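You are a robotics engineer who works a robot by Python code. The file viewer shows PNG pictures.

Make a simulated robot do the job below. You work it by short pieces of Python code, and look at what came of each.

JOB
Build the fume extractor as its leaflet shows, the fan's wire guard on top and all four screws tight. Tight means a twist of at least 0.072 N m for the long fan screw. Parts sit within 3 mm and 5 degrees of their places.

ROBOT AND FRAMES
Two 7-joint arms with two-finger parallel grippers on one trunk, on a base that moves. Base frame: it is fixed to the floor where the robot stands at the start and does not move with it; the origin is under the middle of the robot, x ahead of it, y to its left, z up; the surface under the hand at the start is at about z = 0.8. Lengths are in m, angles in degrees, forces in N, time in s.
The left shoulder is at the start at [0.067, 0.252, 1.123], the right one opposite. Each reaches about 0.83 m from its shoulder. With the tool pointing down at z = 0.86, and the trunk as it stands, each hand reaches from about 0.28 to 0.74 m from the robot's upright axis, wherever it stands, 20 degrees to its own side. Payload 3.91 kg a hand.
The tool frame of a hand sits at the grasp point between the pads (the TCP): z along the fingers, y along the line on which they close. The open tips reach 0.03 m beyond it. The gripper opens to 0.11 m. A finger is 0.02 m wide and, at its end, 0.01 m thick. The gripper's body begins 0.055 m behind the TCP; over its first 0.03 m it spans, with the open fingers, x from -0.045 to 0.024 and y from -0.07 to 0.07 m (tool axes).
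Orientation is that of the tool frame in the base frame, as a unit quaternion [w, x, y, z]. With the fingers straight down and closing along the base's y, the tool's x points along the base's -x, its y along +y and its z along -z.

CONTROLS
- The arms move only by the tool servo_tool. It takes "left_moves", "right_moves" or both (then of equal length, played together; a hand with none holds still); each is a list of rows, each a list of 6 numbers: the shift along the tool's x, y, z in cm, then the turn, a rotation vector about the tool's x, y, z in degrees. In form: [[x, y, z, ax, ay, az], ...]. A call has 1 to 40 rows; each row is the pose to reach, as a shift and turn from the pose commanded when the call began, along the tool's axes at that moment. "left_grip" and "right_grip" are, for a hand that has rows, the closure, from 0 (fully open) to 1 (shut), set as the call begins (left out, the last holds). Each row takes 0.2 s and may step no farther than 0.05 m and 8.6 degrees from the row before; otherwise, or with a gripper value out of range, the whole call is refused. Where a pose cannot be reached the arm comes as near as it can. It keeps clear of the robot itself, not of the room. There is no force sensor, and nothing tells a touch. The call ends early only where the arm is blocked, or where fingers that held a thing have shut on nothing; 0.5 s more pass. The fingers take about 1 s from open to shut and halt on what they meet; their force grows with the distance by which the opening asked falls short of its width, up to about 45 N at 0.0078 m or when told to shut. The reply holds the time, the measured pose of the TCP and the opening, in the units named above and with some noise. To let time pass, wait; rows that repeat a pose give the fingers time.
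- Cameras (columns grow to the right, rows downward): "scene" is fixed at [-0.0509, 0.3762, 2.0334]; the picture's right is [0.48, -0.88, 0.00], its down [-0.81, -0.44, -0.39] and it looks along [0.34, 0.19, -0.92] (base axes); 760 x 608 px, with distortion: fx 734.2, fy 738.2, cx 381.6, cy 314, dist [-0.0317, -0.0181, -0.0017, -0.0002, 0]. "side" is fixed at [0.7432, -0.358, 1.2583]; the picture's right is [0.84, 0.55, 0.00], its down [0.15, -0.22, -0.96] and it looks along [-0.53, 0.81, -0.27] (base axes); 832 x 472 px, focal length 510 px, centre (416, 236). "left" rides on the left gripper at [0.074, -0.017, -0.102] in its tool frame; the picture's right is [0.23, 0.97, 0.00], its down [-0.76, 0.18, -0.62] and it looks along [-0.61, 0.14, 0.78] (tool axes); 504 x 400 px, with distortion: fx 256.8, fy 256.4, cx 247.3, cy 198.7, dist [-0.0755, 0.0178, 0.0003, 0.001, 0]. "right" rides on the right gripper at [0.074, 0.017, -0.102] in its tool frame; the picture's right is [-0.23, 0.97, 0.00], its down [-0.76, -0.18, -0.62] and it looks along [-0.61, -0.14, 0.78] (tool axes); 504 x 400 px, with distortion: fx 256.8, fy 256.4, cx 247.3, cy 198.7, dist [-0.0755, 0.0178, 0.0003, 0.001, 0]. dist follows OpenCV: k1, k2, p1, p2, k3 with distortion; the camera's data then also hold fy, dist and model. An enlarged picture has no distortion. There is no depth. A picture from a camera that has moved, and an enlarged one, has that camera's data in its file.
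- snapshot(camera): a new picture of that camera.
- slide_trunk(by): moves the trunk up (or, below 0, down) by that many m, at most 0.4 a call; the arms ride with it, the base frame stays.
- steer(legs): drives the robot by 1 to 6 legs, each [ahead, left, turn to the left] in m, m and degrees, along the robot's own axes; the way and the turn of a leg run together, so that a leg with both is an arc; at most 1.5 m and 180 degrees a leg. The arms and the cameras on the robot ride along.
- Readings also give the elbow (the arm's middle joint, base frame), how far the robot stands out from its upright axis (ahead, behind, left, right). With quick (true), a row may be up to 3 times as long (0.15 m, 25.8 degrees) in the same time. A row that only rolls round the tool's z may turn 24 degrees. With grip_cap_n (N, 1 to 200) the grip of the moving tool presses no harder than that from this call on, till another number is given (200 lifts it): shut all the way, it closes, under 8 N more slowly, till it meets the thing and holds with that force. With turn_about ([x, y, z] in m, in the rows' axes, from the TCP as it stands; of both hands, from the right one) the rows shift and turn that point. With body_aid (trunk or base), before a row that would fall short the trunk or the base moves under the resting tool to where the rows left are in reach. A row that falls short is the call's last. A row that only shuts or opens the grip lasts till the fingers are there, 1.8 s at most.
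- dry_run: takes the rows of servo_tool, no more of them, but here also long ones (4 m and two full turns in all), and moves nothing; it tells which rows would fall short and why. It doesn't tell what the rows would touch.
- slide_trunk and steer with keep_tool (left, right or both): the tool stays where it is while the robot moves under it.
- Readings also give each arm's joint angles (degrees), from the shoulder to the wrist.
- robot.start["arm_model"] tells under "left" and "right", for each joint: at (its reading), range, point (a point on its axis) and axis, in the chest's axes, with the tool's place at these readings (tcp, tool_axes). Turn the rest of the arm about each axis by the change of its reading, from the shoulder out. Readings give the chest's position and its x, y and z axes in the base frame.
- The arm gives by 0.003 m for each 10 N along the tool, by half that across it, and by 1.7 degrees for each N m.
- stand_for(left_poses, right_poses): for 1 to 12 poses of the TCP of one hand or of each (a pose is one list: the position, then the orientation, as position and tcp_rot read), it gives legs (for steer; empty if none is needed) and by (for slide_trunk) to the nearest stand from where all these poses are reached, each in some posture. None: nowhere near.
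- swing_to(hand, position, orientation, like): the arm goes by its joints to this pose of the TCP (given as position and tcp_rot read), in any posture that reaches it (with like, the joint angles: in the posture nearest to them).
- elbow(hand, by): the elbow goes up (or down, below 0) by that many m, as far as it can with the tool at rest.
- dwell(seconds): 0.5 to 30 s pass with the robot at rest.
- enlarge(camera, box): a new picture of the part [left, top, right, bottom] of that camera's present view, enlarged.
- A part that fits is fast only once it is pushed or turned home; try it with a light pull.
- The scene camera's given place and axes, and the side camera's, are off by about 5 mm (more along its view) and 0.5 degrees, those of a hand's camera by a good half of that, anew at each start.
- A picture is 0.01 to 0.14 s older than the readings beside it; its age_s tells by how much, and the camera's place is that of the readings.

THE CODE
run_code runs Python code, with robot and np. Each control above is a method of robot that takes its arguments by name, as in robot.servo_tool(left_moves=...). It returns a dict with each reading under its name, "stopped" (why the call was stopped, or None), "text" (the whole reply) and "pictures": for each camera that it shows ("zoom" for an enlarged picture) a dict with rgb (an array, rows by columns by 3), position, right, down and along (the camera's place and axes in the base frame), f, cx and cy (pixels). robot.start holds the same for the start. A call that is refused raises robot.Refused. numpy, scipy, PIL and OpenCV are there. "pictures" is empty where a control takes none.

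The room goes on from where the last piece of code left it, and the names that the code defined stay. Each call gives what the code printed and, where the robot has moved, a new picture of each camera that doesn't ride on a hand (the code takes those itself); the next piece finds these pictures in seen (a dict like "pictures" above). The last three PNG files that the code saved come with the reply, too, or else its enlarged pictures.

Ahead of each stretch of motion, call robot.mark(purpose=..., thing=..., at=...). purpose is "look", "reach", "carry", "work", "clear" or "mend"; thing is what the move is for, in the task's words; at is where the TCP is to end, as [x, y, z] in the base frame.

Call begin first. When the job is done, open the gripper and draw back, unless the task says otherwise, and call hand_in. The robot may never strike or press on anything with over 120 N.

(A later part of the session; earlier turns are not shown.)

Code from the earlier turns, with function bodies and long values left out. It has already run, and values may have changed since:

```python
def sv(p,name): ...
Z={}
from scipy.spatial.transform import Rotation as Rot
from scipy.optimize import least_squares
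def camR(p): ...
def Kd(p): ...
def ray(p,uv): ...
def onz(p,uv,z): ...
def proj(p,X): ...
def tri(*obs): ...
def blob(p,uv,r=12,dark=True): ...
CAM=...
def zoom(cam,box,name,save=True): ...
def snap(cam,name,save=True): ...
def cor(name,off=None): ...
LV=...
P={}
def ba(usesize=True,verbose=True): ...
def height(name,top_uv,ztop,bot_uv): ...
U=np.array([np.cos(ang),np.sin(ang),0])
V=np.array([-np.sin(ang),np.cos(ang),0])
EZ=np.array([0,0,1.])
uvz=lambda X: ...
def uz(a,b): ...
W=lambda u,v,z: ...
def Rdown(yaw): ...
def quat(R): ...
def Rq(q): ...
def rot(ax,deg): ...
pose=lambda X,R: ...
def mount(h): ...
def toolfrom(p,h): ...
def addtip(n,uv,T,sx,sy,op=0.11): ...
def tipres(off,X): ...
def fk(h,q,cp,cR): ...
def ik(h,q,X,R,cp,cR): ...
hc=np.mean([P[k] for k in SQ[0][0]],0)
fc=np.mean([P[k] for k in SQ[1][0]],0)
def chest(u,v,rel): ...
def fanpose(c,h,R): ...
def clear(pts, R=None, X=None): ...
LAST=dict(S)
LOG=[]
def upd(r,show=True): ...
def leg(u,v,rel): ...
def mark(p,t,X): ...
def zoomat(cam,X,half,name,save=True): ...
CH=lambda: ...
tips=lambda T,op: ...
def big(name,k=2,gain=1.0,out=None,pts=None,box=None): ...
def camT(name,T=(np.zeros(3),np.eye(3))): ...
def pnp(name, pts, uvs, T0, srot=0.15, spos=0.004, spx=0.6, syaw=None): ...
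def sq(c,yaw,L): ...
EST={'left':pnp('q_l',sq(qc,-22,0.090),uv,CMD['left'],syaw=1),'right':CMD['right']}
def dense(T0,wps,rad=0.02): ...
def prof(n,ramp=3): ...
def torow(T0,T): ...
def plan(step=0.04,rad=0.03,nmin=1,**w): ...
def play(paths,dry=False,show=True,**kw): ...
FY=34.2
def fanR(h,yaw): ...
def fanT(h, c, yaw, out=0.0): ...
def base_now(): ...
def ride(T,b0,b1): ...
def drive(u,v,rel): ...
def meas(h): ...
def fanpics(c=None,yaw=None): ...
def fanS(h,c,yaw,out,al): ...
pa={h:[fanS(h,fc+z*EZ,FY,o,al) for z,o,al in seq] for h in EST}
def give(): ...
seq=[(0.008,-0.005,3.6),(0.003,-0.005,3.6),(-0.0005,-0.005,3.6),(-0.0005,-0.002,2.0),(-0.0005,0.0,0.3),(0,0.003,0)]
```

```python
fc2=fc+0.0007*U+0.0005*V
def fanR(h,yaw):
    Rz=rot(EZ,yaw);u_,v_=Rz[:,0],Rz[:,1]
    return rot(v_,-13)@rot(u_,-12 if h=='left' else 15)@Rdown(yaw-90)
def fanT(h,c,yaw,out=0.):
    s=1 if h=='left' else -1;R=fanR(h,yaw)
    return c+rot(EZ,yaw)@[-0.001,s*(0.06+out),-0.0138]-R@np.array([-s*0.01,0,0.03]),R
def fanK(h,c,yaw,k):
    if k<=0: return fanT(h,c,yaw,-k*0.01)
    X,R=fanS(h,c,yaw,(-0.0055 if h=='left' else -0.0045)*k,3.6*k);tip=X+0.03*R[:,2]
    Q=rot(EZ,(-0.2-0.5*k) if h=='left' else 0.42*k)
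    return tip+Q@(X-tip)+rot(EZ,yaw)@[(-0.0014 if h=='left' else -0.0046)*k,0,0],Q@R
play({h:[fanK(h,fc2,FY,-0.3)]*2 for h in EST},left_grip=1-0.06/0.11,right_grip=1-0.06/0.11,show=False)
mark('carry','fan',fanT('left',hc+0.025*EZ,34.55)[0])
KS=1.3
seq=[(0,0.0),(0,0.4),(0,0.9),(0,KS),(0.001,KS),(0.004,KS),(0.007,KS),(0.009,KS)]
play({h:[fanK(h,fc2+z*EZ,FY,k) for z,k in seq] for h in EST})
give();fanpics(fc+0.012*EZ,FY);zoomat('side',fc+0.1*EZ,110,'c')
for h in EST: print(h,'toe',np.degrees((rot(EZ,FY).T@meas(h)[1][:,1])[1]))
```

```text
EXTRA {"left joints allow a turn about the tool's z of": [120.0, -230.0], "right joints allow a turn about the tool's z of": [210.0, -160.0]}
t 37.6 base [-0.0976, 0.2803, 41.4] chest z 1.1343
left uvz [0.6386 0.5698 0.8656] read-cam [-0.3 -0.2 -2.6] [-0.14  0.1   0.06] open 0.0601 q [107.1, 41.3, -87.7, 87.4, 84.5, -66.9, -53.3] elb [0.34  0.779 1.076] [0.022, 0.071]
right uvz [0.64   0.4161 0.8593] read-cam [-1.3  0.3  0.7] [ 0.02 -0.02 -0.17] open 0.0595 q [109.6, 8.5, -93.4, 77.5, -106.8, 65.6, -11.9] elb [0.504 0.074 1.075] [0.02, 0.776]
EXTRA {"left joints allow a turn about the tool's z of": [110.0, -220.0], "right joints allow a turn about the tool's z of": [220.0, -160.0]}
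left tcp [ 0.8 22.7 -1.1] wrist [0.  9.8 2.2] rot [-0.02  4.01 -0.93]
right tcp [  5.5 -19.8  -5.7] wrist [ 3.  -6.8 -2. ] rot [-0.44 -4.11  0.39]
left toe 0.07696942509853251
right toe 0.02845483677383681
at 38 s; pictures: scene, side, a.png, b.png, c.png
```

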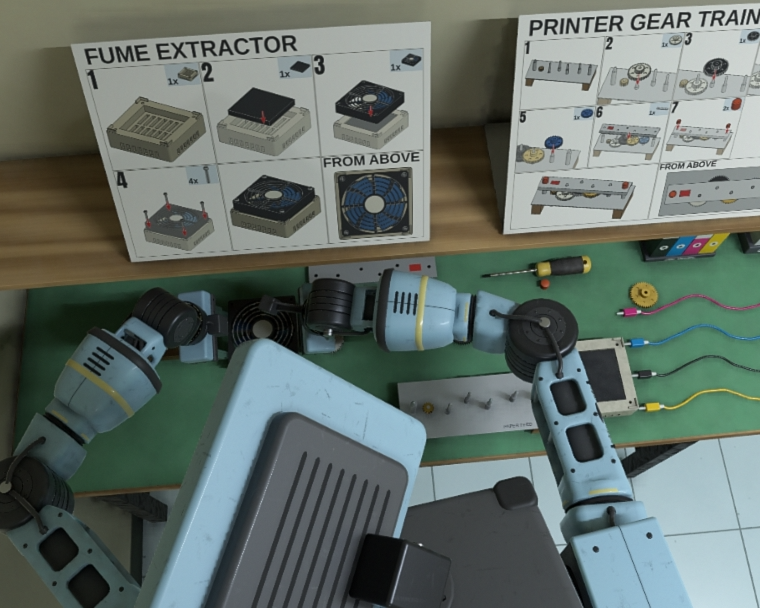

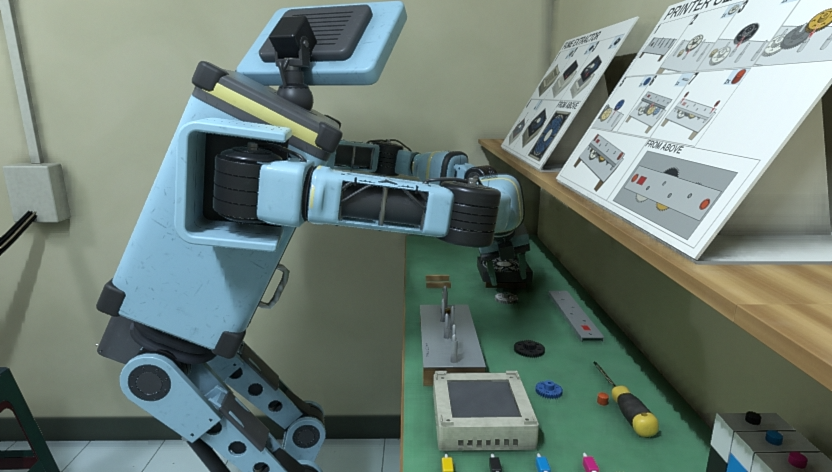

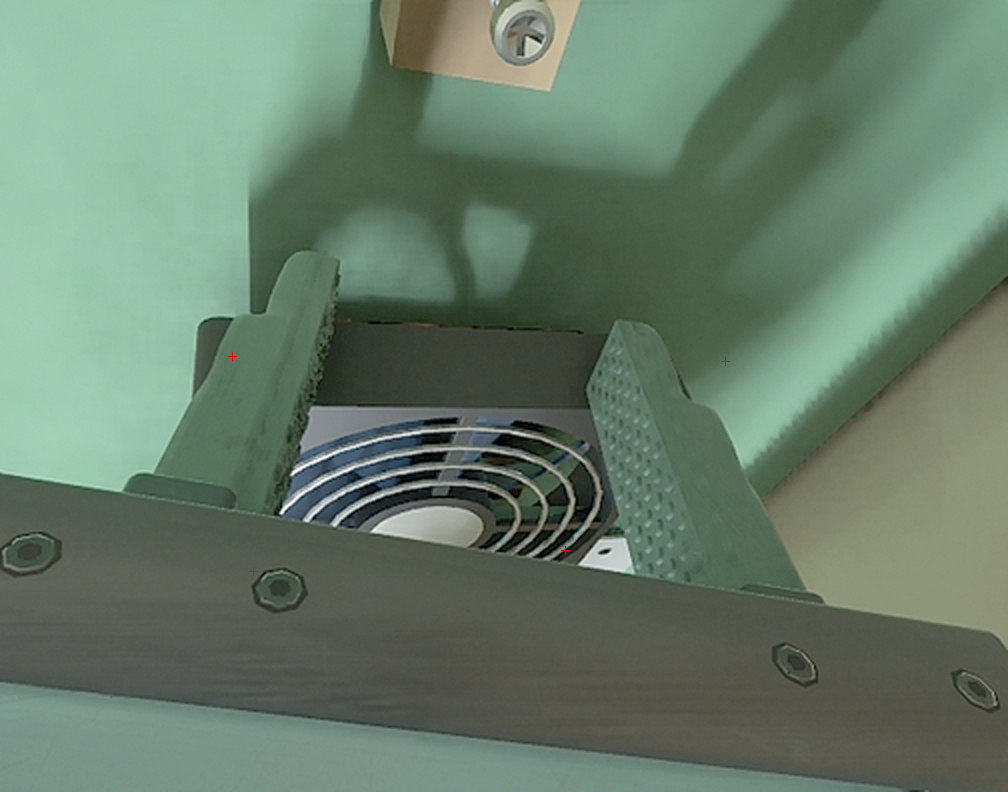

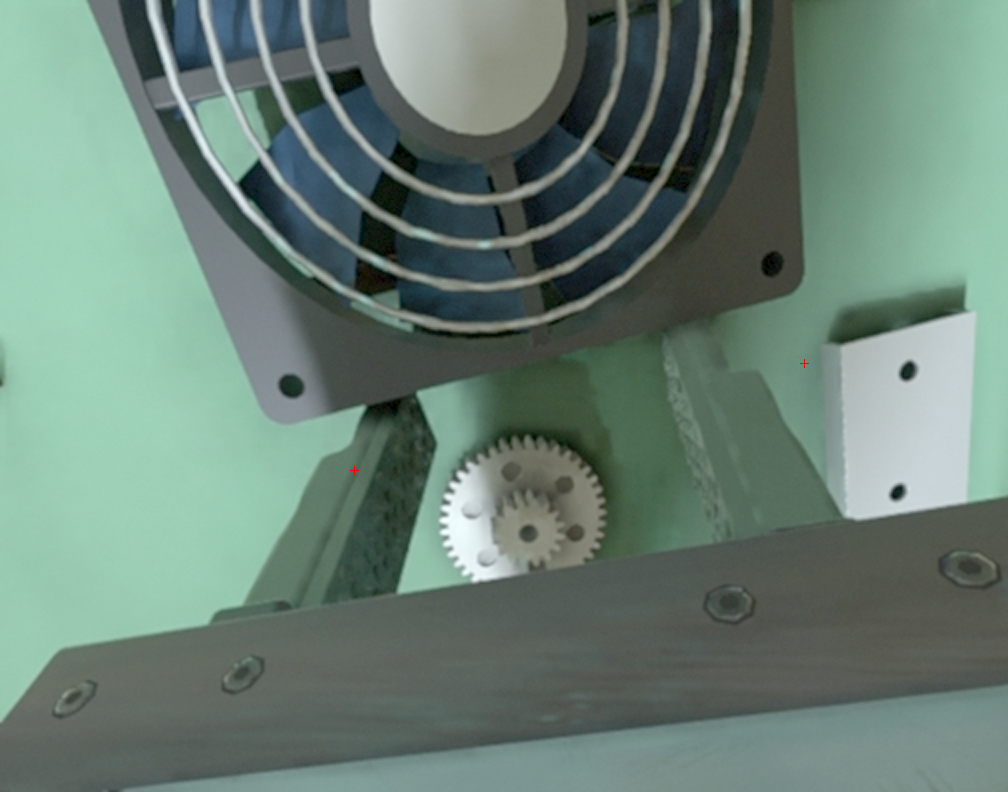

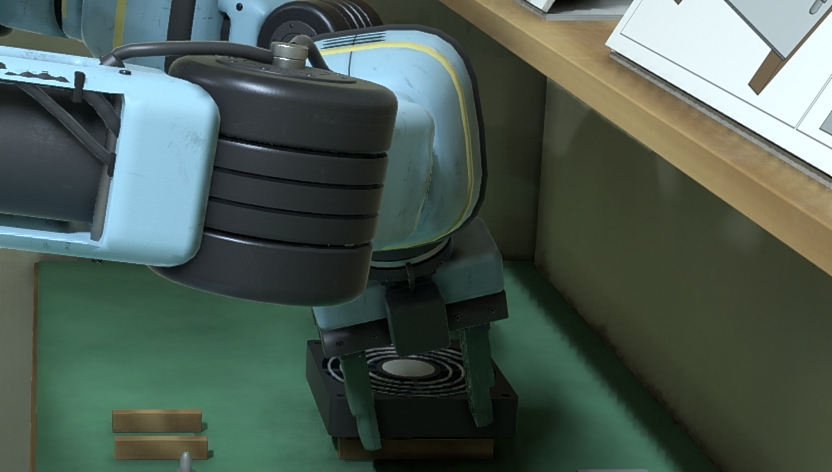

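```python
def slip():
    zoom('right',[30,0,430,317],'b',False);print('holes in right cam',[tuple(float(x) for x in blob(Z['b'],uv,11)) for uv in[(145.5,192.5),(386,132)]])
slip()
def steer2(legs):
    m0={h:meas(h) for h in EST};r=upd(robot.steer(legs=legs));m1={h:meas(h) for h in EST}
    yaw=np.mean([np.degrees(Rot.from_matrix(m1[h][1]@m0[h][1].T).as_rotvec()[2]) for h in EST]);M=rot(EZ,yaw)
    c0=np.mean([m0[h][0] for h in EST],0);c1=np.mean([m1[h][0] for h in EST],0);c1[2]=c0[2]
    for h in EST: EST[h]=(c1+M@(EST[h][0]-c0),M@EST[h][1])
    print('yaw',yaw,'shift',uvz(c1-c0));return lambda X:c1+M@(X-c0),yaw
FC=fc2+0.008*EZ;FYN=FY
d=rot(EZ,-LAST['robot x, y, heading'][2])@(-0.035*U)
mv,yw=steer2([[float(d[0]),float(d[1]),0]]);FC=mv(FC);FYN+=yw
give();slip();zoomat('side',FC,60,'c')
```

```text
holes in right cam [(145.28, 192.59), (385.58, 131.66)]
t 39.0 base [-0.1294, 0.262, 41.7] chest z 1.1352
left uvz [0.6044 0.5699 0.8631] read-cam [ 0.   1.8 -1.3] [-0.06 -0.07  0.07] open 0.0601 q [107.1, 41.3, -87.7, 87.4, 84.5, -66.9, -53.3] elb [0.306 0.778 1.077] [0.043, 0.072]
right uvz [0.6067 0.4169 0.8598] read-cam [ 0.4 -0.9 -0.6] [-0.07 -0.    0.04] open 0.0595 q [109.6, 8.4, -93.4, 77.3, -106.8, 65.6, -12.1] elb [0.47  0.074 1.076] [0.046, 0.776]
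yaw 0.01882716530581801 shift [-0.0332  0.0004  0.    ]
left tcp [ 0.6 23.2 -3. ] wrist [-0.  10.6  0.3] rot [ 0.02  3.92 -0.93]
right tcp [  5.7 -20.3  -5.8] wrist [ 3.4 -7.2 -2. ] rot [-0.38 -4.15  0.36]
holes in right cam [(146.67, 192.7), (385.59, 131.68)]
at 39 s; pictures: scene, side, c.png
```

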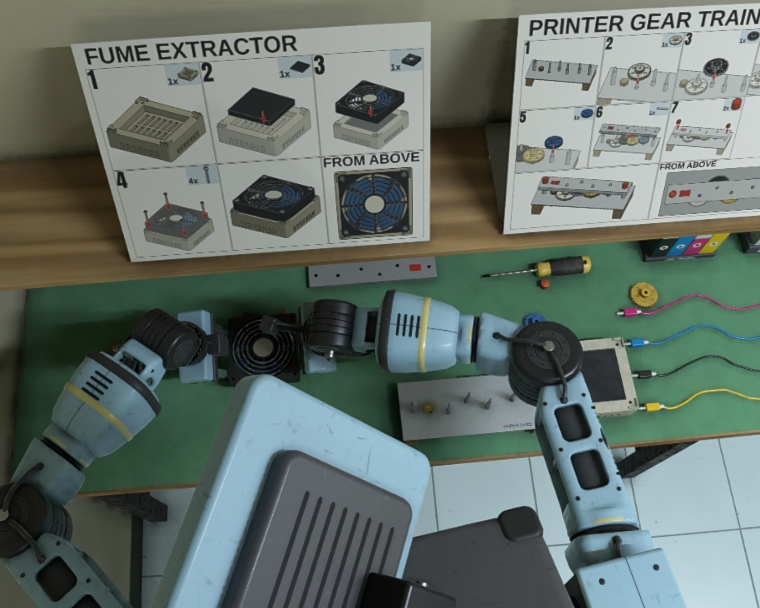

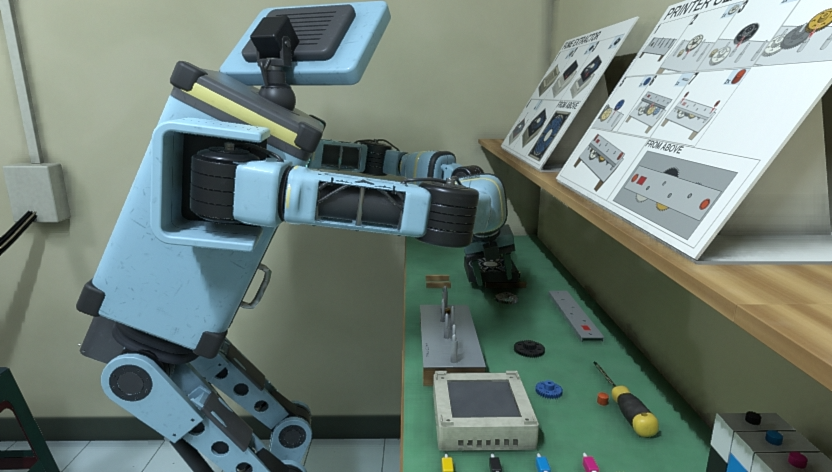

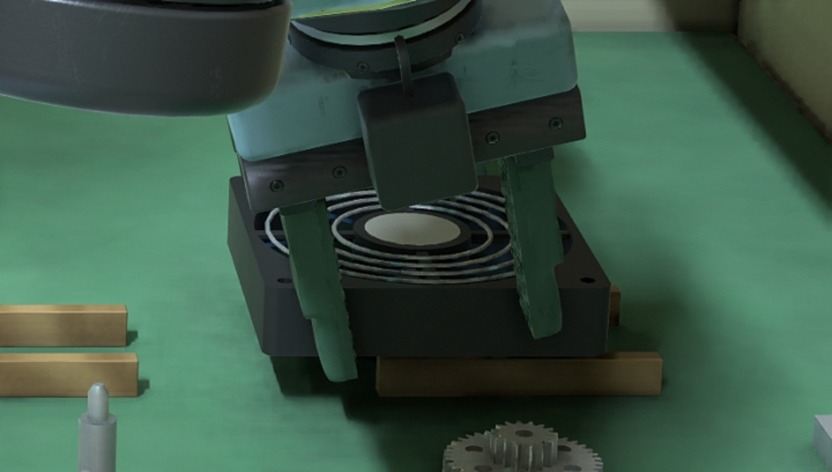

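```python
def both(ds,yaws=None,c=None):
    out={h:[] for h in EST};c=FC if c is None else c
    for i,d in enumerate(ds):
        Q=np.eye(3) if yaws is None else (rot(EZ,yaws[i]) if np.isscalar(yaws[i]) else yaws[i])
        for h in EST: out[h].append((c+Q@(EST[h][0]-c)+d,Q@EST[h][1]))
    return out
D=0.037*EZ-0.004*U
play(both([a*D for a in(0.04,0.15,0.35,0.6,0.82,0.95,1)]));FC=FC+D
give();slip();zoomat('side',FC,60,'c')
for h in EST: print(h,'toe',np.degrees((rot(EZ,FY).T@meas(h)[1][:,1])[1]))
print('wheel',[uvz(onz(cor('l3'),(61,146),z)) for z in(0.05,0.2)],[uvz(onz(cor('r3'),(72,155),z)) for z in(0.05,0.2)],[uvz(onz(cor('r3'),(112,225),z)) for z in(0.05,0.2)])
```

```text
t 40.8 base [-0.1295, 0.2619, 41.7] chest z 1.1338
left uvz [0.6012 0.5685 0.8997] read-cam [-3.   0.2 -1.6] [ 0.01 -0.09  0.07] open 0.0601 q [109.8, 42.4, -85.8, 89.9, 86.1, -70.8, -52.0] elb [0.302 0.783 1.089] [0.03, 0.067]
right uvz [0.6004 0.4165 0.8977] read-cam [ 0.9  1.3 -0.4] [-0.01  0.04 -0.04] open 0.0595 q [112.7, 9.2, -91.4, 79.8, -104.5, 69.0, -11.4] elb [0.472 0.069 1.094] [0.029, 0.781]
EXTRA {"left joints allow a turn about the tool's z of": [120.0, -220.0], "right joints allow a turn about the tool's z of": [210.0, -160.0]}
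left tcp [-0.3 21.9 -3.5] wrist [-1.1  8.8 -0.2] rot [ 0.01  4.06 -0.92]
right tcp [  4.2 -19.9  -4.8] wrist [ 2.3 -6.9 -0.9] rot [-0.23 -4.12  0.4 ]
holes in right cam [(145.51, 192.69), (385.23, 131.63)]
left toe 0.07665019524475801
right toe 0.0999147020287309
wheel [array([ 0.0519, -0.194 ,  0.05  ]), array([ 0.1196, -0.0614,  0.2   ])] [array([0.1788, 0.3823, 0.05  ]), array([0.2505, 0.3945, 0.2   ])] [array([0.2008, 0.0996, 0.05  ]), array([0.269 , 0.1574, 0.2   ])]
at 41 s; pictures: scene, side, c.png
```

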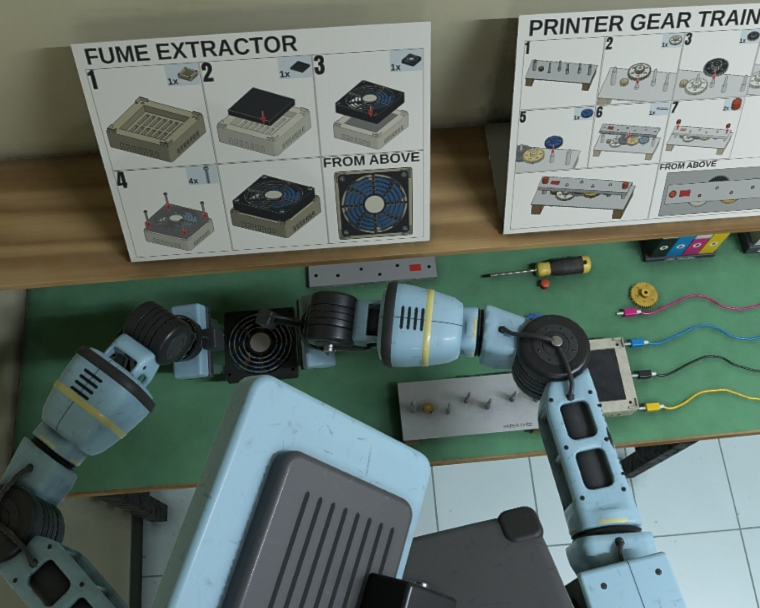

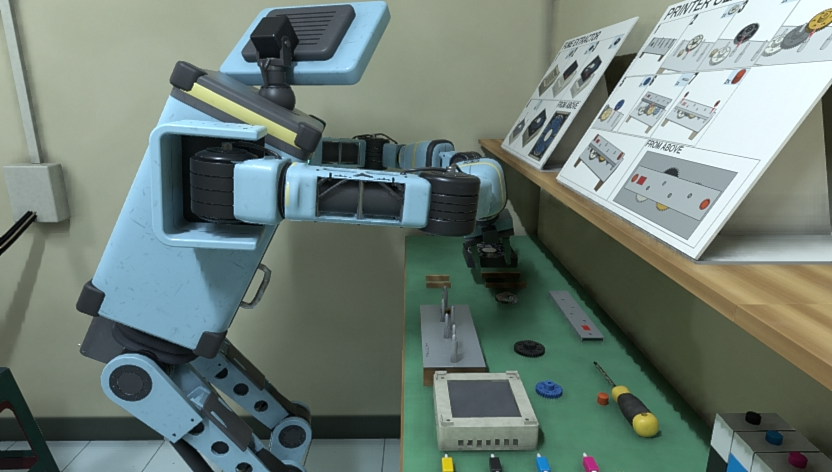

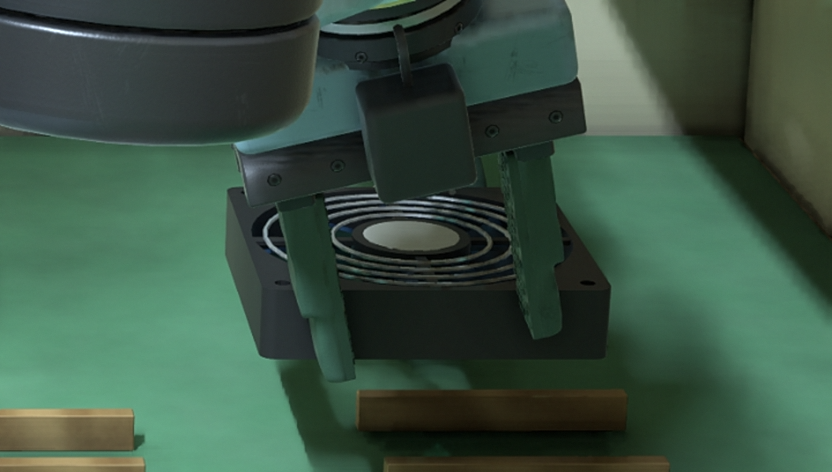

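```python
print(uvz(FC));tg=W(0.572,-0.072,FC[2]);hd=np.degrees(np.arctan2(-LAST['chest axes'][1][0],LAST['chest axes'][1][1]));print(hd)
d=rot(EZ,-hd)@(tg-FC)
mv,yw=steer2([[float(d[0]),float(d[1]),0]]);FC=mv(FC);FYN+=yw;print(uvz(FC),FYN)
give();slip();zoomat('side',hc+0.02*U+0.01*EZ,90,'c')
zoom('left',[45,45,405,331],'a',False);big('a',2,1.5,pts=proj(camT('a',meas('left')),[P[k] for k in LV[0]]))
big('b',2,1.5,pts=proj(camT('b',meas('right')),[P[k] for k in LV[0]]))
```

```text
[0.6104 0.4936 0.8849]
41.86668950058464
t 59.1 base [0.1502, -0.2293, 41.8] chest z 1.1346
left uvz [0.5605 0.0103 0.9001] read-cam [-0.9 -0.5 -1. ] [0.03 0.17 0.1 ] open 0.0601 q [109.9, 42.5, -85.8, 90.0, 86.1, -70.9, -52.0] elb [0.261 0.225 1.09 ] [0.069, 0.625]
right uvz [ 0.5603 -0.143   0.8976] read-cam [-0.9  1.  -0.9] [-0.01 -0.04 -0.07] open 0.0595 q [112.7, 9.2, -91.3, 79.8, -104.5, 69.0, -11.3] elb [ 0.43  -0.489  1.095] [0.068, 1.339]
yaw -0.06064224287425782 shift [-0.0404 -0.5591  0.    ]
[ 0.5699 -0.0654  0.8849] 34.15818492243156
left tcp [-0.  21.9 -2.8] wrist [-1.   8.8  0.5] rot [-0.05  4.09 -0.95]
right tcp [  3.9 -20.   -5.2] wrist [ 1.7 -6.9 -1.4] rot [-0.34 -4.15  0.41]
holes in right cam [(146.74, 192.47), (385.28, 131.71)]
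at 59 s; pictures: scene, side, c.png, a.png, b.png
```

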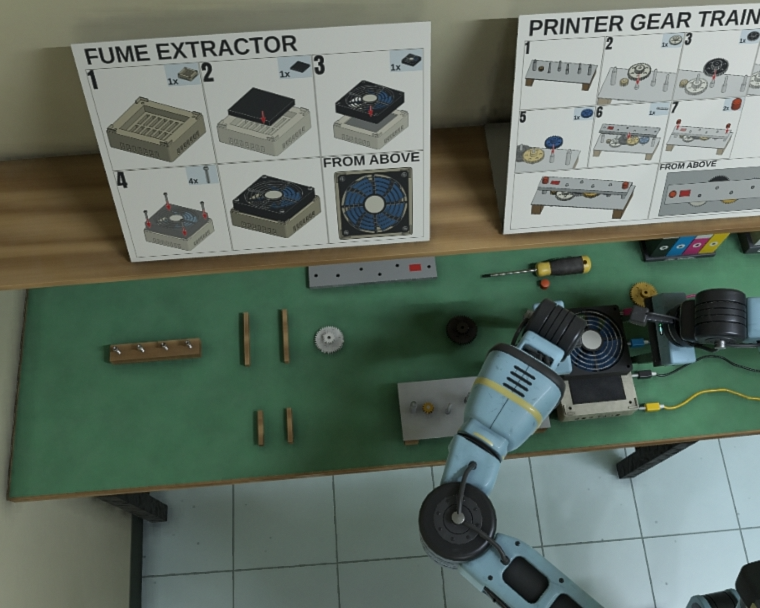

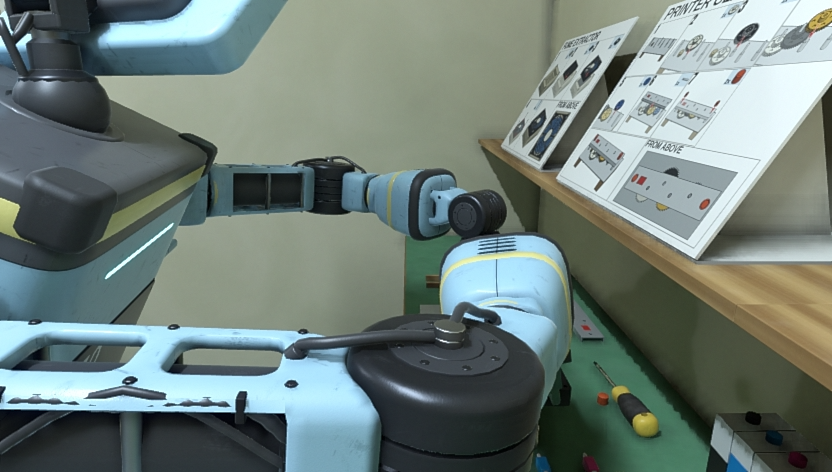

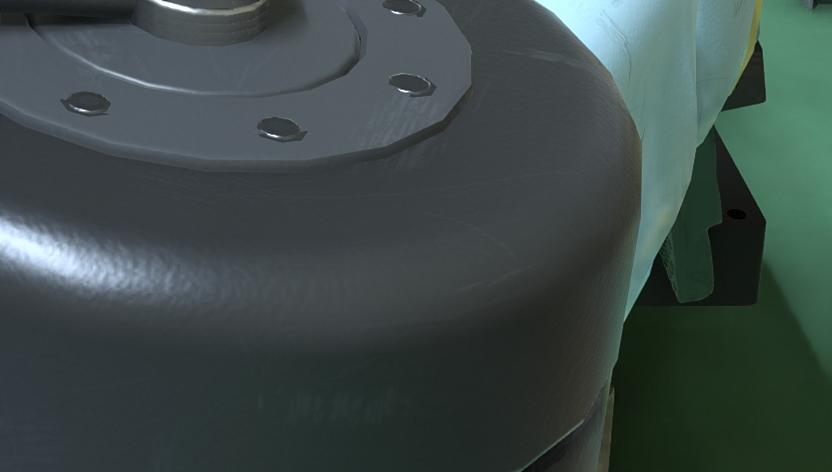

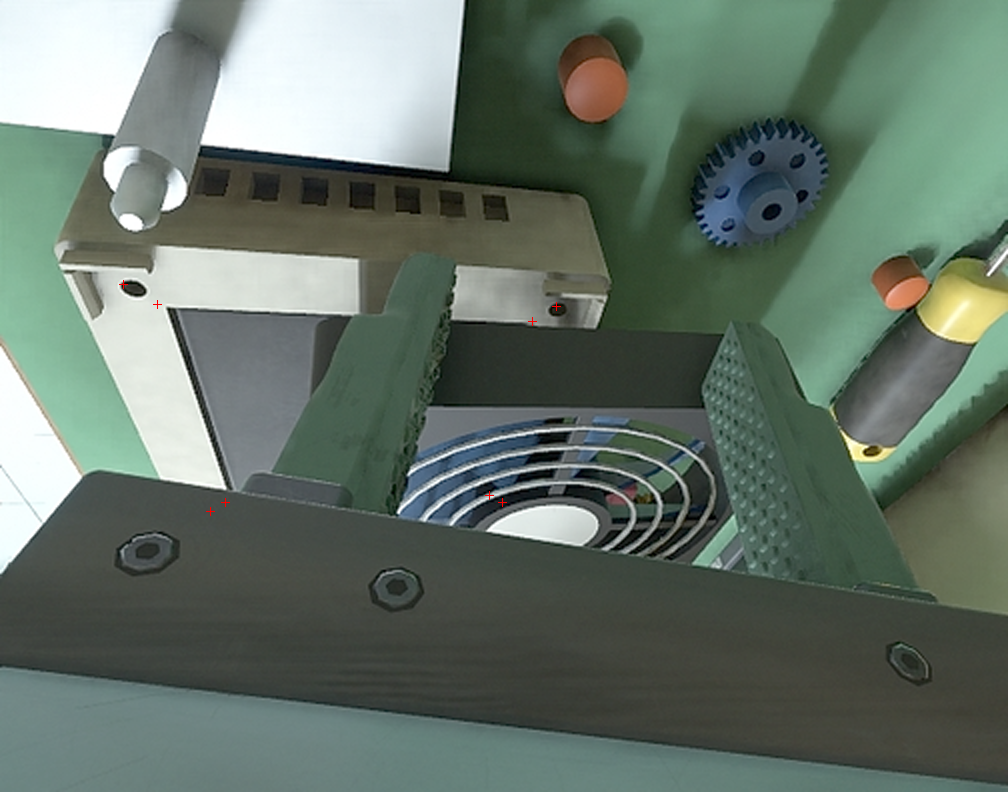

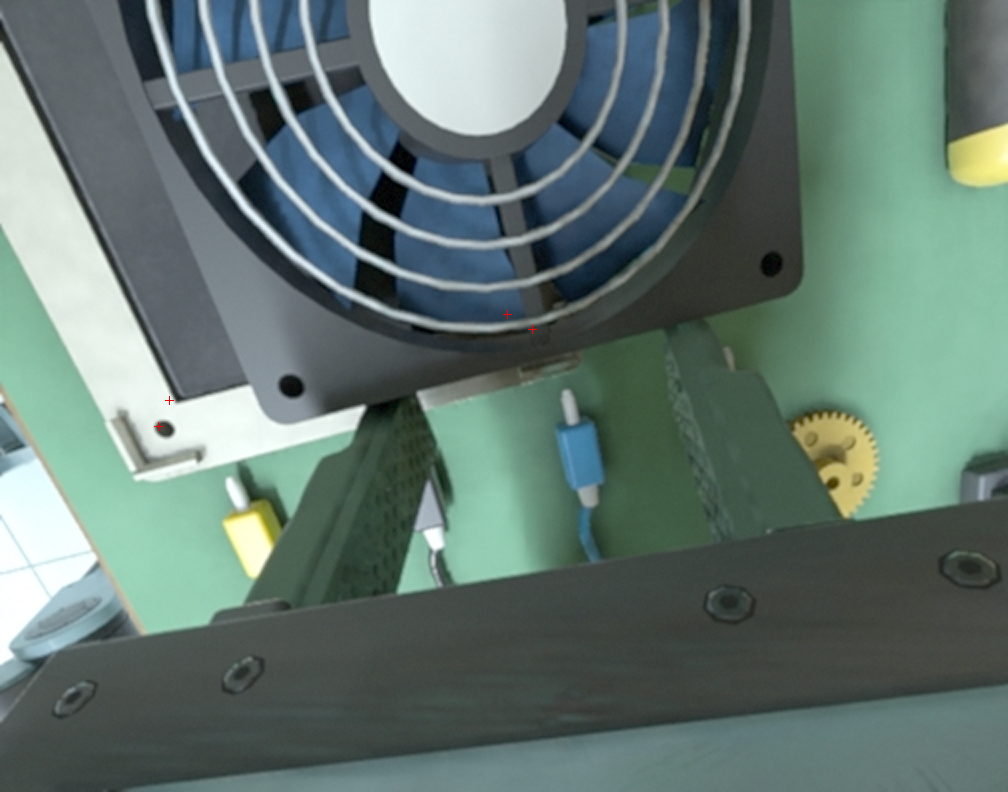

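```python
Z['c_']=Z['c'];CAM['c_']='side'
zoom('scene',[520,300,680,428],'d',False);big('d',1,1.6)
zoom('right',[40,100,190,219],'e',False);big('e',2,1.3)
```

```text
at 59 s; pictures: d.png, e.png
```

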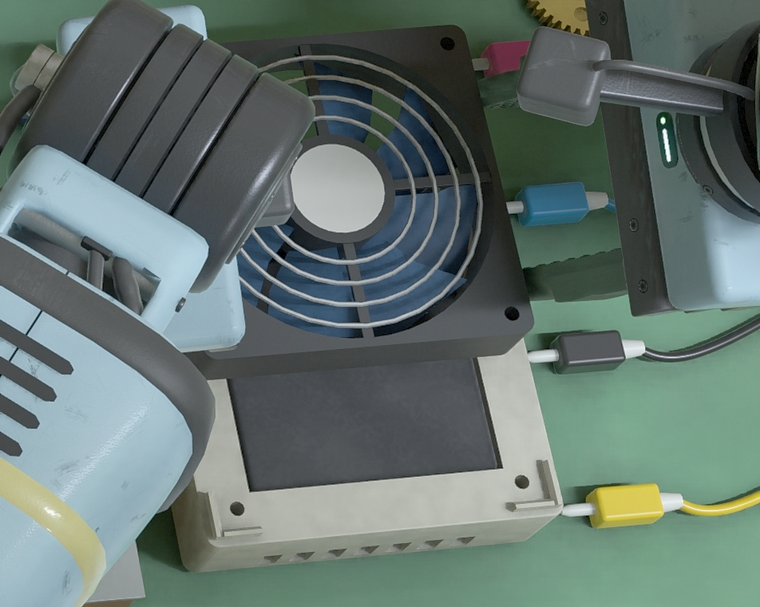

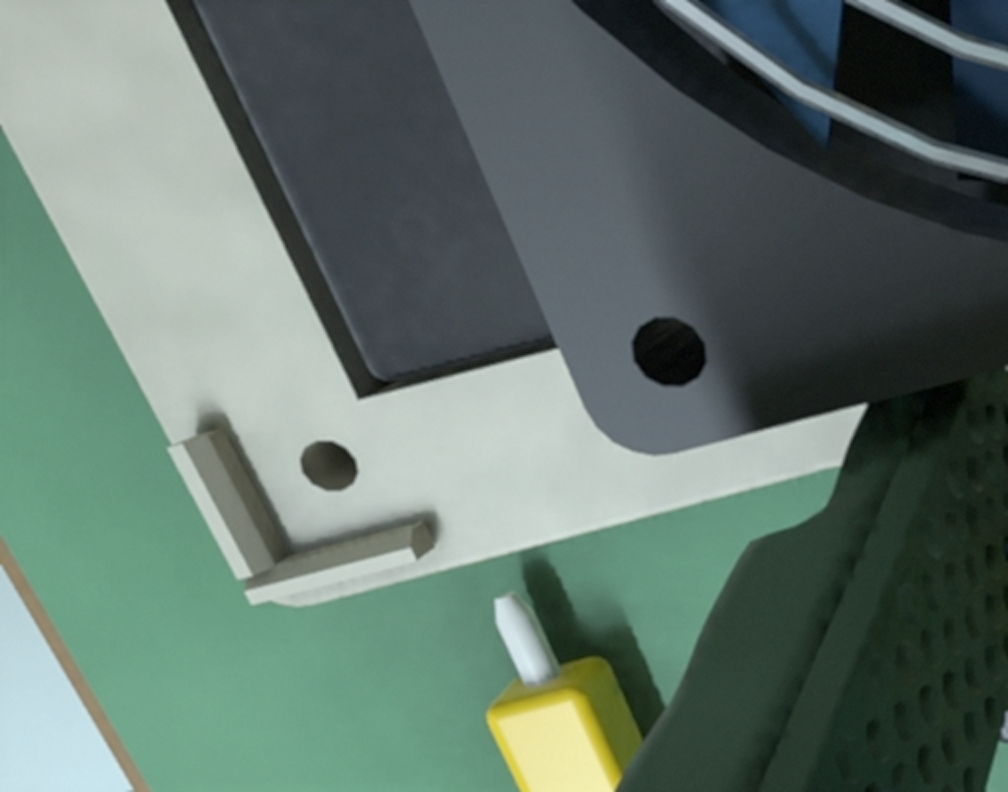

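```python
FP={'FR':[.0525,-.0525,0],'NR':[-.0525,-.0525,0],'FL':[.0525,.0525,0],'NL':[-.0525,.0525,0],'C':[0,0,0.0003]}
FE={'Lb':([-.05,.06,-.025],[.05,.06,-.025]),'Lt':([-.05,.06,0],[.05,.06,0]),'Nt':([-.06,-.05,0],[-.06,.0,0]),'Ft':([.06,-.05,0],[.06,.0,0]),'Nb':([-.06,-.05,-.025],[-.06,.05,-.025]),'Rb':([-.05,-.06,-.025],[.05,-.06,-.025]),'Rt':([-.05,-.06,0],[.05,-.06,0])}
def fanfit(obs,c0,yaw0):
    M={h:meas(h) for h in EST}
    def mk(T,x): return T[0]+x[:3],Rot.from_rotvec(x[3:6]).as_matrix()@T[1]
    def f(x):
        F=mk((c0,rot(EZ,yaw0)),x);Th={'left':mk(M['left'],x[6:]),'right':mk(M['right'],x[12:])};res=[]
        for n,k,uv,sc_ in obs:
            p=camT(n,Th[CAM[n]]) if CAM[n] in Th else cor(n);uv=np.array(uv)/sc_
            if k in FE:
                a,b=proj(p,[F[0]+F[1]@e for e in FE[k]]);t=(b-a)/np.linalg.norm(b-a);res.append((t[0]*(uv-a)[1]-t[1]*(uv-a)[0])/0.6)
            else: res+=list((proj(p,F[0]+F[1]@FP[k] if k in FP else P[k])[0]-uv)/0.6)
        return np.r_[res,x[6:]/np.tile([.0015]*3+[.002]*3,2),x[:6]/[.01,.01,.01,.02,.02,.02]]
    s=least_squares(f,np.zeros(18),x_scale=1e-3);print('res',s.fun[:-18].round(1));sd=np.sqrt(np.diag(np.linalg.inv(s.jac.T@s.jac)))
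    F=mk((c0,rot(EZ,yaw0)),s.x);Rh=rot(EZ,HY)
    print('fan bottom centre in housing frame mm',(Rh.T@(F[0]-0.025*F[1][:,2]-hc)*1000).round(2),'rot',np.degrees(Rot.from_matrix(Rh.T@F[1]).as_rotvec()).round(2),'sd',(sd[:3]*1000).round(2),np.degrees(sd[3:6]).round(2),'hands',(s.x[6:9]*1000).round(1),(s.x[12:15]*1000).round(1))
    return F
HY=34.56
obs=[('d','FR',(447,43.5),1),('d','NR',(511.5,313.5),1),('d','C',(337.5,188),1),('d','hNL',(237,508.5),1),('d','hNR',(522,481.5),1),('c_','FR',(736,214),1),
('b','NR',(291,385.5),2),('b','FR',(771.5,264),2),('e','NR',(669,351),2),('e','hNR',(329,465.5),2),('e','kNR',(358,399),2),
('a','hNL',(133.5,288),2),('a','hFL',(557.5,310),2),('a','kNL',(168,308),2),('a','gb',(771.5,211),2),('a','Lb',(600,329),2),('a','Lb',(715,333),2),('a','Lt',(440,406),2),('a','Lt',(690,408),2)]
F=fanfit(obs,FC,FYN)
```

```text
res [ 0.9  0.2  0.7  0.7 -0.8 -0.5 -0.1  0.9 -0.2  1.  -0.1 -0.1  0.2  0.2  0.1 -0.3  0.1 -0.1 -0.3  0.3  0.  -0.1  0.1  0.4  0.6 -1.  -0.9 -0.5  0.2
  1.8  1.   0.4 -0.6 -0.1]
fan bottom centre in housing frame mm [49.56  7.47 21.57] rot [ 0.88  0.35 -0.27] sd [0.12 0.11 0.19] [0.24 0.18 0.1 ] hands [-2.3  1.1  1.5] [-0.7  1.1  2.3]
at 59 s; pictures: none, as the robot has not moved
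```

```python
Rh=rot(EZ,HY);FC=F[0]
A=prof(8);ds=[Rh@np.array([-0.0496*a,-0.0075*min(1,1.6*a),-0.0135*a**2]) for a in A]
Qs=[Rot.from_rotvec(Rh@np.radians([-0.7,-0.25,0.27])*a).as_matrix() for a in A]
play(both(ds,Qs,FC-0.025*EZ));FC=FC+ds[-1]
def seatpics():
    give();slip();zoom('scene',[520,310,680,438],'d',False);big('d',1,1.6)
    zoom('left',[125,70,365,260],'a',False);big('a',2,1.5);big('b',2,1.5)
seatpics()
```

```text
t 61.2 base [0.1503, -0.2295, 41.8] chest z 1.1346
left uvz [0.512  0.0027 0.8863] read-cam [-2.6 -0.8 -1.2] [ 0.09 -0.01  0.18] open 0.0601 q [107.2, 48.4, -86.0, 102.7, 82.2, -69.2, -44.6] elb [0.234 0.247 1.082] [0.121, 0.603]
right uvz [ 0.5098 -0.1511  0.8845] read-cam [-1.4 -0.1  2.5] [ 0.19  0.08 -0.07] open 0.0595 q [112.2, 11.7, -93.3, 92.1, -109.0, 70.7, -0.8] elb [ 0.431 -0.504  1.091] [0.115, 1.354]
EXTRA {"left joints allow a turn about the tool's z of": [120.0, -220.0], "right joints allow a turn about the tool's z of": [210.0, -170.0]}
left tcp [ 0.7 22.3 -2.5] wrist [-0.1  8.5  1.1] rot [-0.01  4.31 -0.84]
right tcp [  2.2 -20.8  -3.7] wrist [-0.4 -6.9  0.1] rot [-0.43 -4.39  0.59]
holes in right cam [(149.38, 193.02), (385.15, 131.49)]
at 61 s; pictures: scene, side, d.png, a.png, b.png
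```

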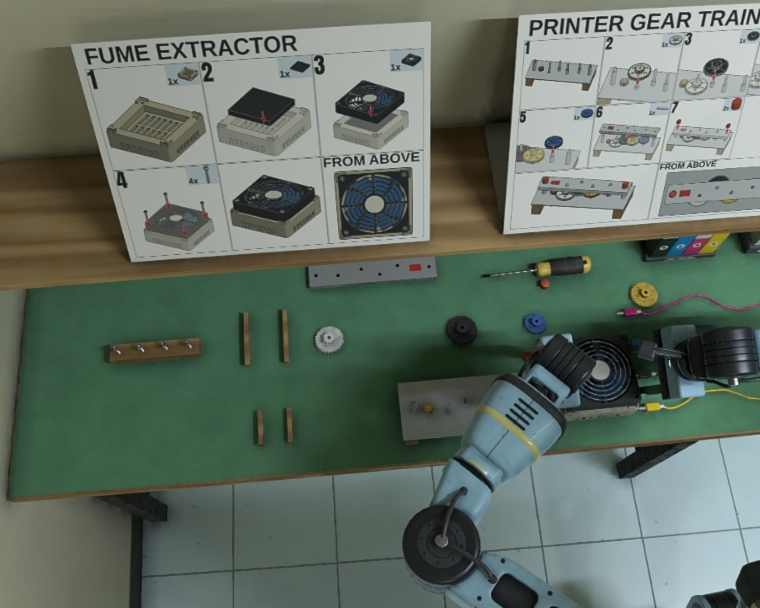

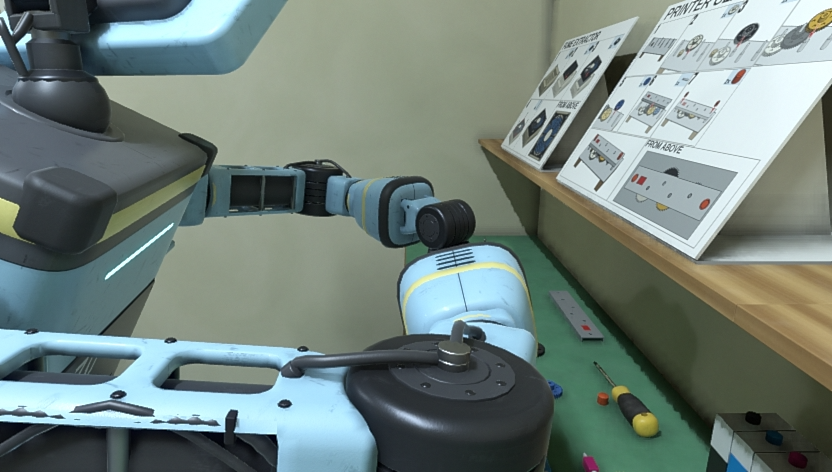

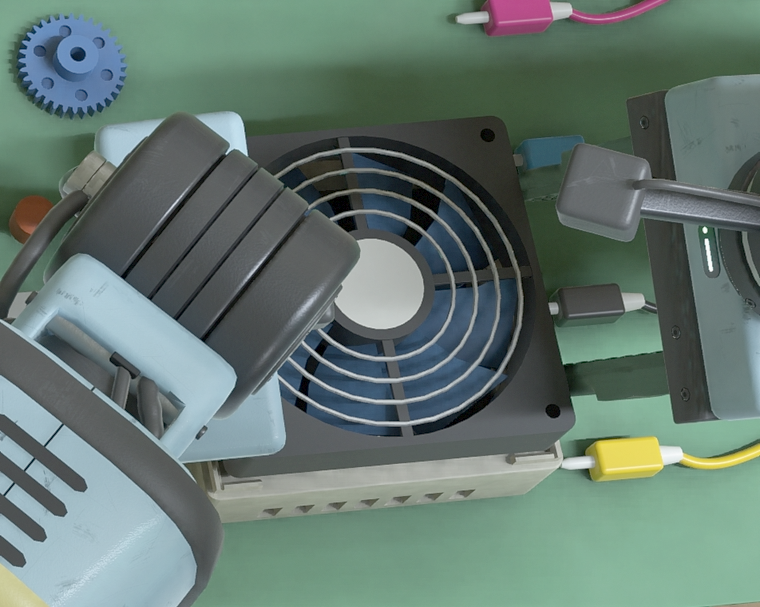

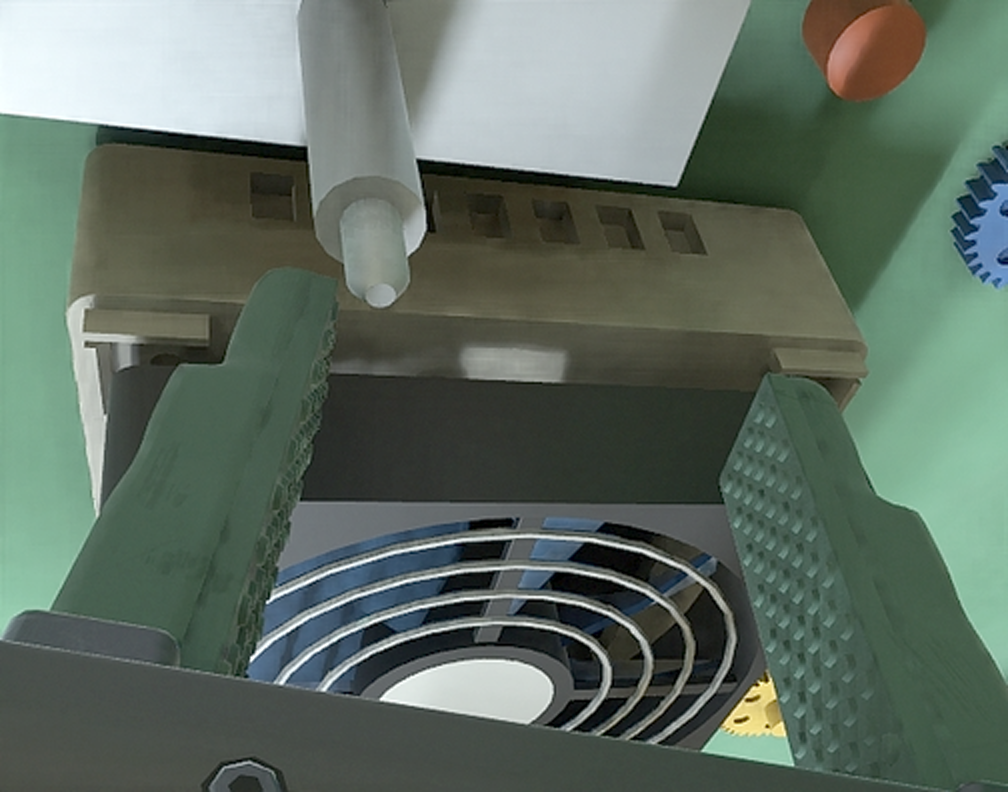

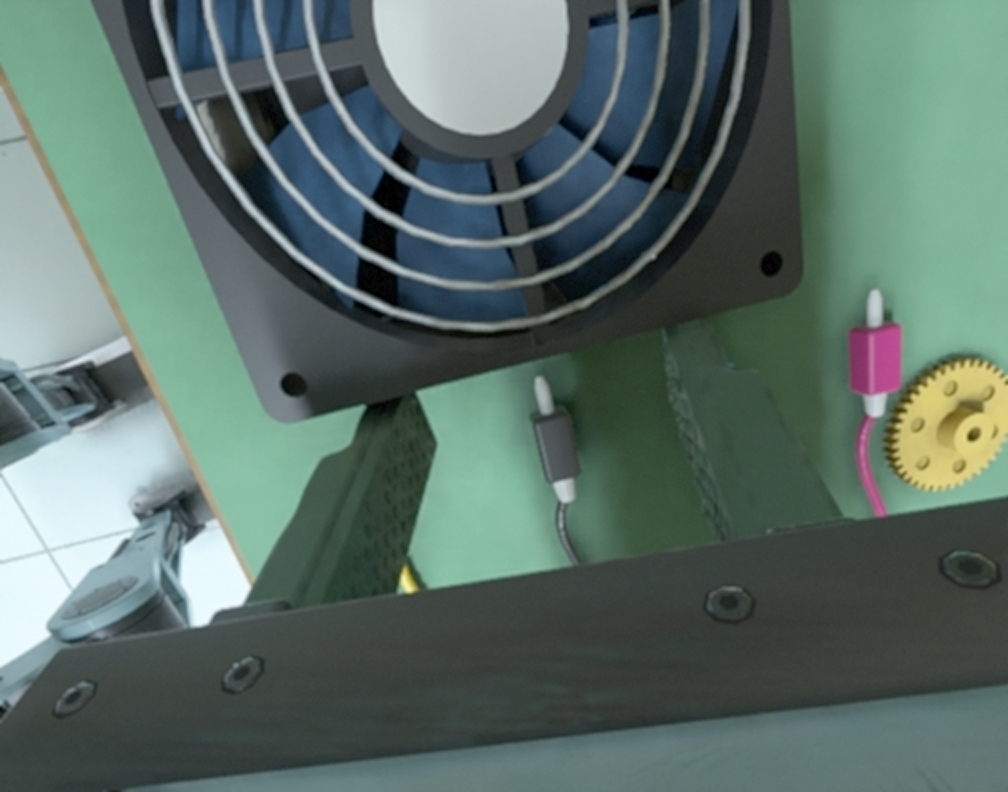

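```python
Za=Z['a'];zoom('left',[45,45,405,331],'a0',False)
l,T=LOG[-2];T0=pnp('a0',[P[k] for k in('hNL','hFL','kNL','gb')],np.array([(133.5,288),(557.5,310),(168,308),(771.5,211)])/2,T['left'])
p0=camT('a0',T0)
P['peg'],e=tri((cor('gt_sc'),(637,264)),(cor('gt_sd'),(305,254)),(p0,(65.5,111)));print(e)
P['plc'],e=tri((cor('gt_sc'),(634,180)),(cor('gt_sd'),(440,394)),(p0,(224.5,85)));print(e)
for k,uv in(('peg',(65.5,111)),('plc',(224.5,85))):
    o,v=ray(p0,uv);P[k]=o+v*np.dot(P[k]-o,v)
obs=[('d','FR',(487.5,135),1),('d','NR',(552.5,410.5),1),('d','Nb',(300,473),1),('d','Nb',(530,453.5),1),('d','gb',(78,53),1),
('b','NR',(293,384.5),2),('b','FR',(771,263.5),2),
('a','hNL',(167,359.5),2),('a','peg',(381,295),2),('a','plc',(678,185),2),('a','Lb',(340,376),2),('a','Lb',(750,391.5),2),('a','Lt',(310,501),2),('a','Lt',(715,504),2),('a','Nb',(105,450),2)]
F=fanfit(obs,FC,HY)
```

```text
pnp a0 shift [-2.85  0.94  1.15] [ 0.01 -0.02 -0.07] res px [ 0.2  0.3  0.3 -0.8 -0.4 -0.3 -0.   0.7]
[0.0006, 0.0007, 0.0003]
[0.0002, 0.0003, 0.0003]
res [-0.3  0.5  1.3  1.1  0.7 -1.4  0.9  0.8 -0.6 -0.3  0.6  0.2 -1.3  3.1  0.9 -1.1 -1.2 -0.7  1.8  0.8 -1.6 -0.4 -1. ]
fan bottom centre in housing frame mm [-1.49 -0.01  9.3 ] rot [-1.19  1.1  -0.56] sd [0.29 0.22 0.53] [0.31 0.23 0.14] hands [-1.4  1.   1.1] [-1.8  1.9  3.6]
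at 61 s; pictures: 232_zoom.png
```

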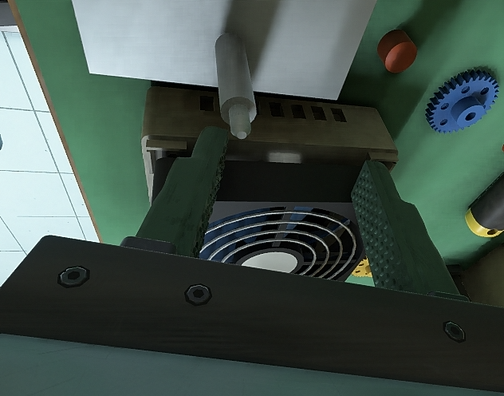

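```python
zoom('scene',[570,255,690,351],'y_sc',False);p=cor('y_sc')
uv=blob(Z['y_sc'],proj(p,onz(cor('sc0'),(645.5,293.5),0.8164))[0],10);print(uv);P['gy']=onz(p,np.array(uv)+0.4,0.8164)
big('y_sc',1,1.2,pts=[uv])
l,T=LOG[-2];print(proj(camT('b',(T['right'][0]+np.array([-0.7-0.45,1.1+.5,2.3-.45])/1000,T['right'][1])),P['gy'])*2)
F=fanfit(obs+[('b','gy',(974,434),2)],FC,HY)
F=fanfit([o for o in obs if o[1]!='hNL']+[('b','gy',(974,434),2),('b','Nt',(93,0),2),('b','Nt',(262,400),2),('b','Ft',(790,0),2),('b','Ft',(803,260),2)],FC,HY)
```

```text
(np.float64(479.63), np.float64(237.74))
[[830.4126 483.2613]]
res [-0.1  1.3  1.6  1.4  0.6 -1.   0.9  0.8 -0.6 -0.1  1.4 -0.4 -1.7  3.2  0.8 -1.2 -1.1 -0.6  1.9  1.1 -1.8 -0.3 -1.5 -1.4  0.7]
fan bottom centre in housing frame mm [-1.38 -0.25  8.69] rot [-0.92  1.18 -0.56] sd [0.26 0.21 0.47] [0.3  0.21 0.14] hands [-1.4  0.9  1. ] [-1.5  1.6  2.5]
res [ 0.1  1.2  1.3  1.5  0.2 -1.6  0.9  0.8  1.  -0.6  0.7 -0.2 -0.4  0.5 -0.2 -0.1  2.1  1.  -1.7 -0.5 -0.8 -1.   0.4 -0.   1.4  0.3 -0.5]
fan bottom centre in housing frame mm [-0.81 -0.85  7.15] rot [-0.81  0.86 -0.5 ] sd [0.29 0.2  0.5 ] [0.26 0.21 0.12] hands [-0.3  0.2 -0.8] [-0.9  1.4  1.7]
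at 61 s; pictures: y_sc.png
```

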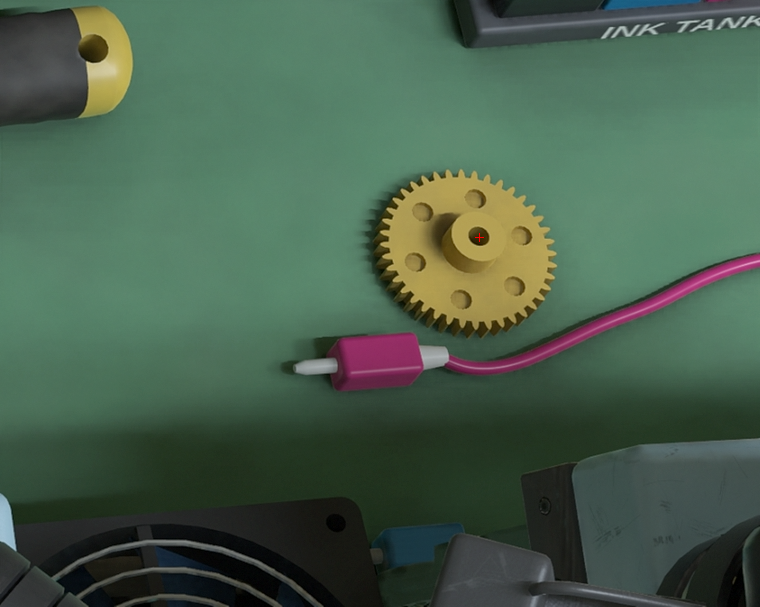

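```python
FC=F[0]
ds=[Rh@np.array([0.001*a,0.00055*a,z]) for a,z in((0.7,0),(1,-0.0005),(1,-0.002),(1,-0.004),(1,-0.0058))]
Qs=[Rot.from_rotvec(Rh@np.radians([0.3,-0.3,0.45])*a).as_matrix() for a in(0.7,1,1,1,1)]
play(both(ds,Qs,FC-0.025*EZ));FC=FC+ds[-1];seatpics()
print(proj(cor('d'),[P[k]+0.025*EZ for k in('hFR','hNR')]))
```

```text
t 62.6 base [0.1503, -0.2295, 41.8] chest z 1.1346
left uvz [0.5104 0.0028 0.8793] read-cam [-0.7  0.3 -0.3] [-0.12  0.04  0.  ] open 0.0601 q [106.6, 48.5, -86.1, 102.8, 81.1, -68.5, -44.2] elb [0.233 0.247 1.08 ] [0.123, 0.603]
right uvz [ 0.5113 -0.1492  0.8785] read-cam [ 1.7 -0.2 -1. ] [-0.01 -0.04 -0.09] open 0.0595 q [111.4, 11.9, -93.5, 91.7, -109.5, 69.6, -1.6] elb [ 0.43  -0.505  1.086] [0.115, 1.355]
EXTRA {"left joints allow a turn about the tool's z of": [120.0, -220.0], "right joints allow a turn about the tool's z of": [210.0, -170.0]}
left tcp [-0.2 22.1 -3.5] wrist [-0.7  8.9 -0. ] rot [ 0.06  4.12 -0.66]
right tcp [  3.7 -20.   -5.3] wrist [ 2.  -6.8 -1.4] rot [-0.11 -4.16  0.76]
holes in right cam [(148.83, 192.39), (385.29, 131.74)]
[[478.3089 140.5912]
 [544.3579 415.8335]]
at 63 s; pictures: scene, side, d.png, a.png, b.png
```

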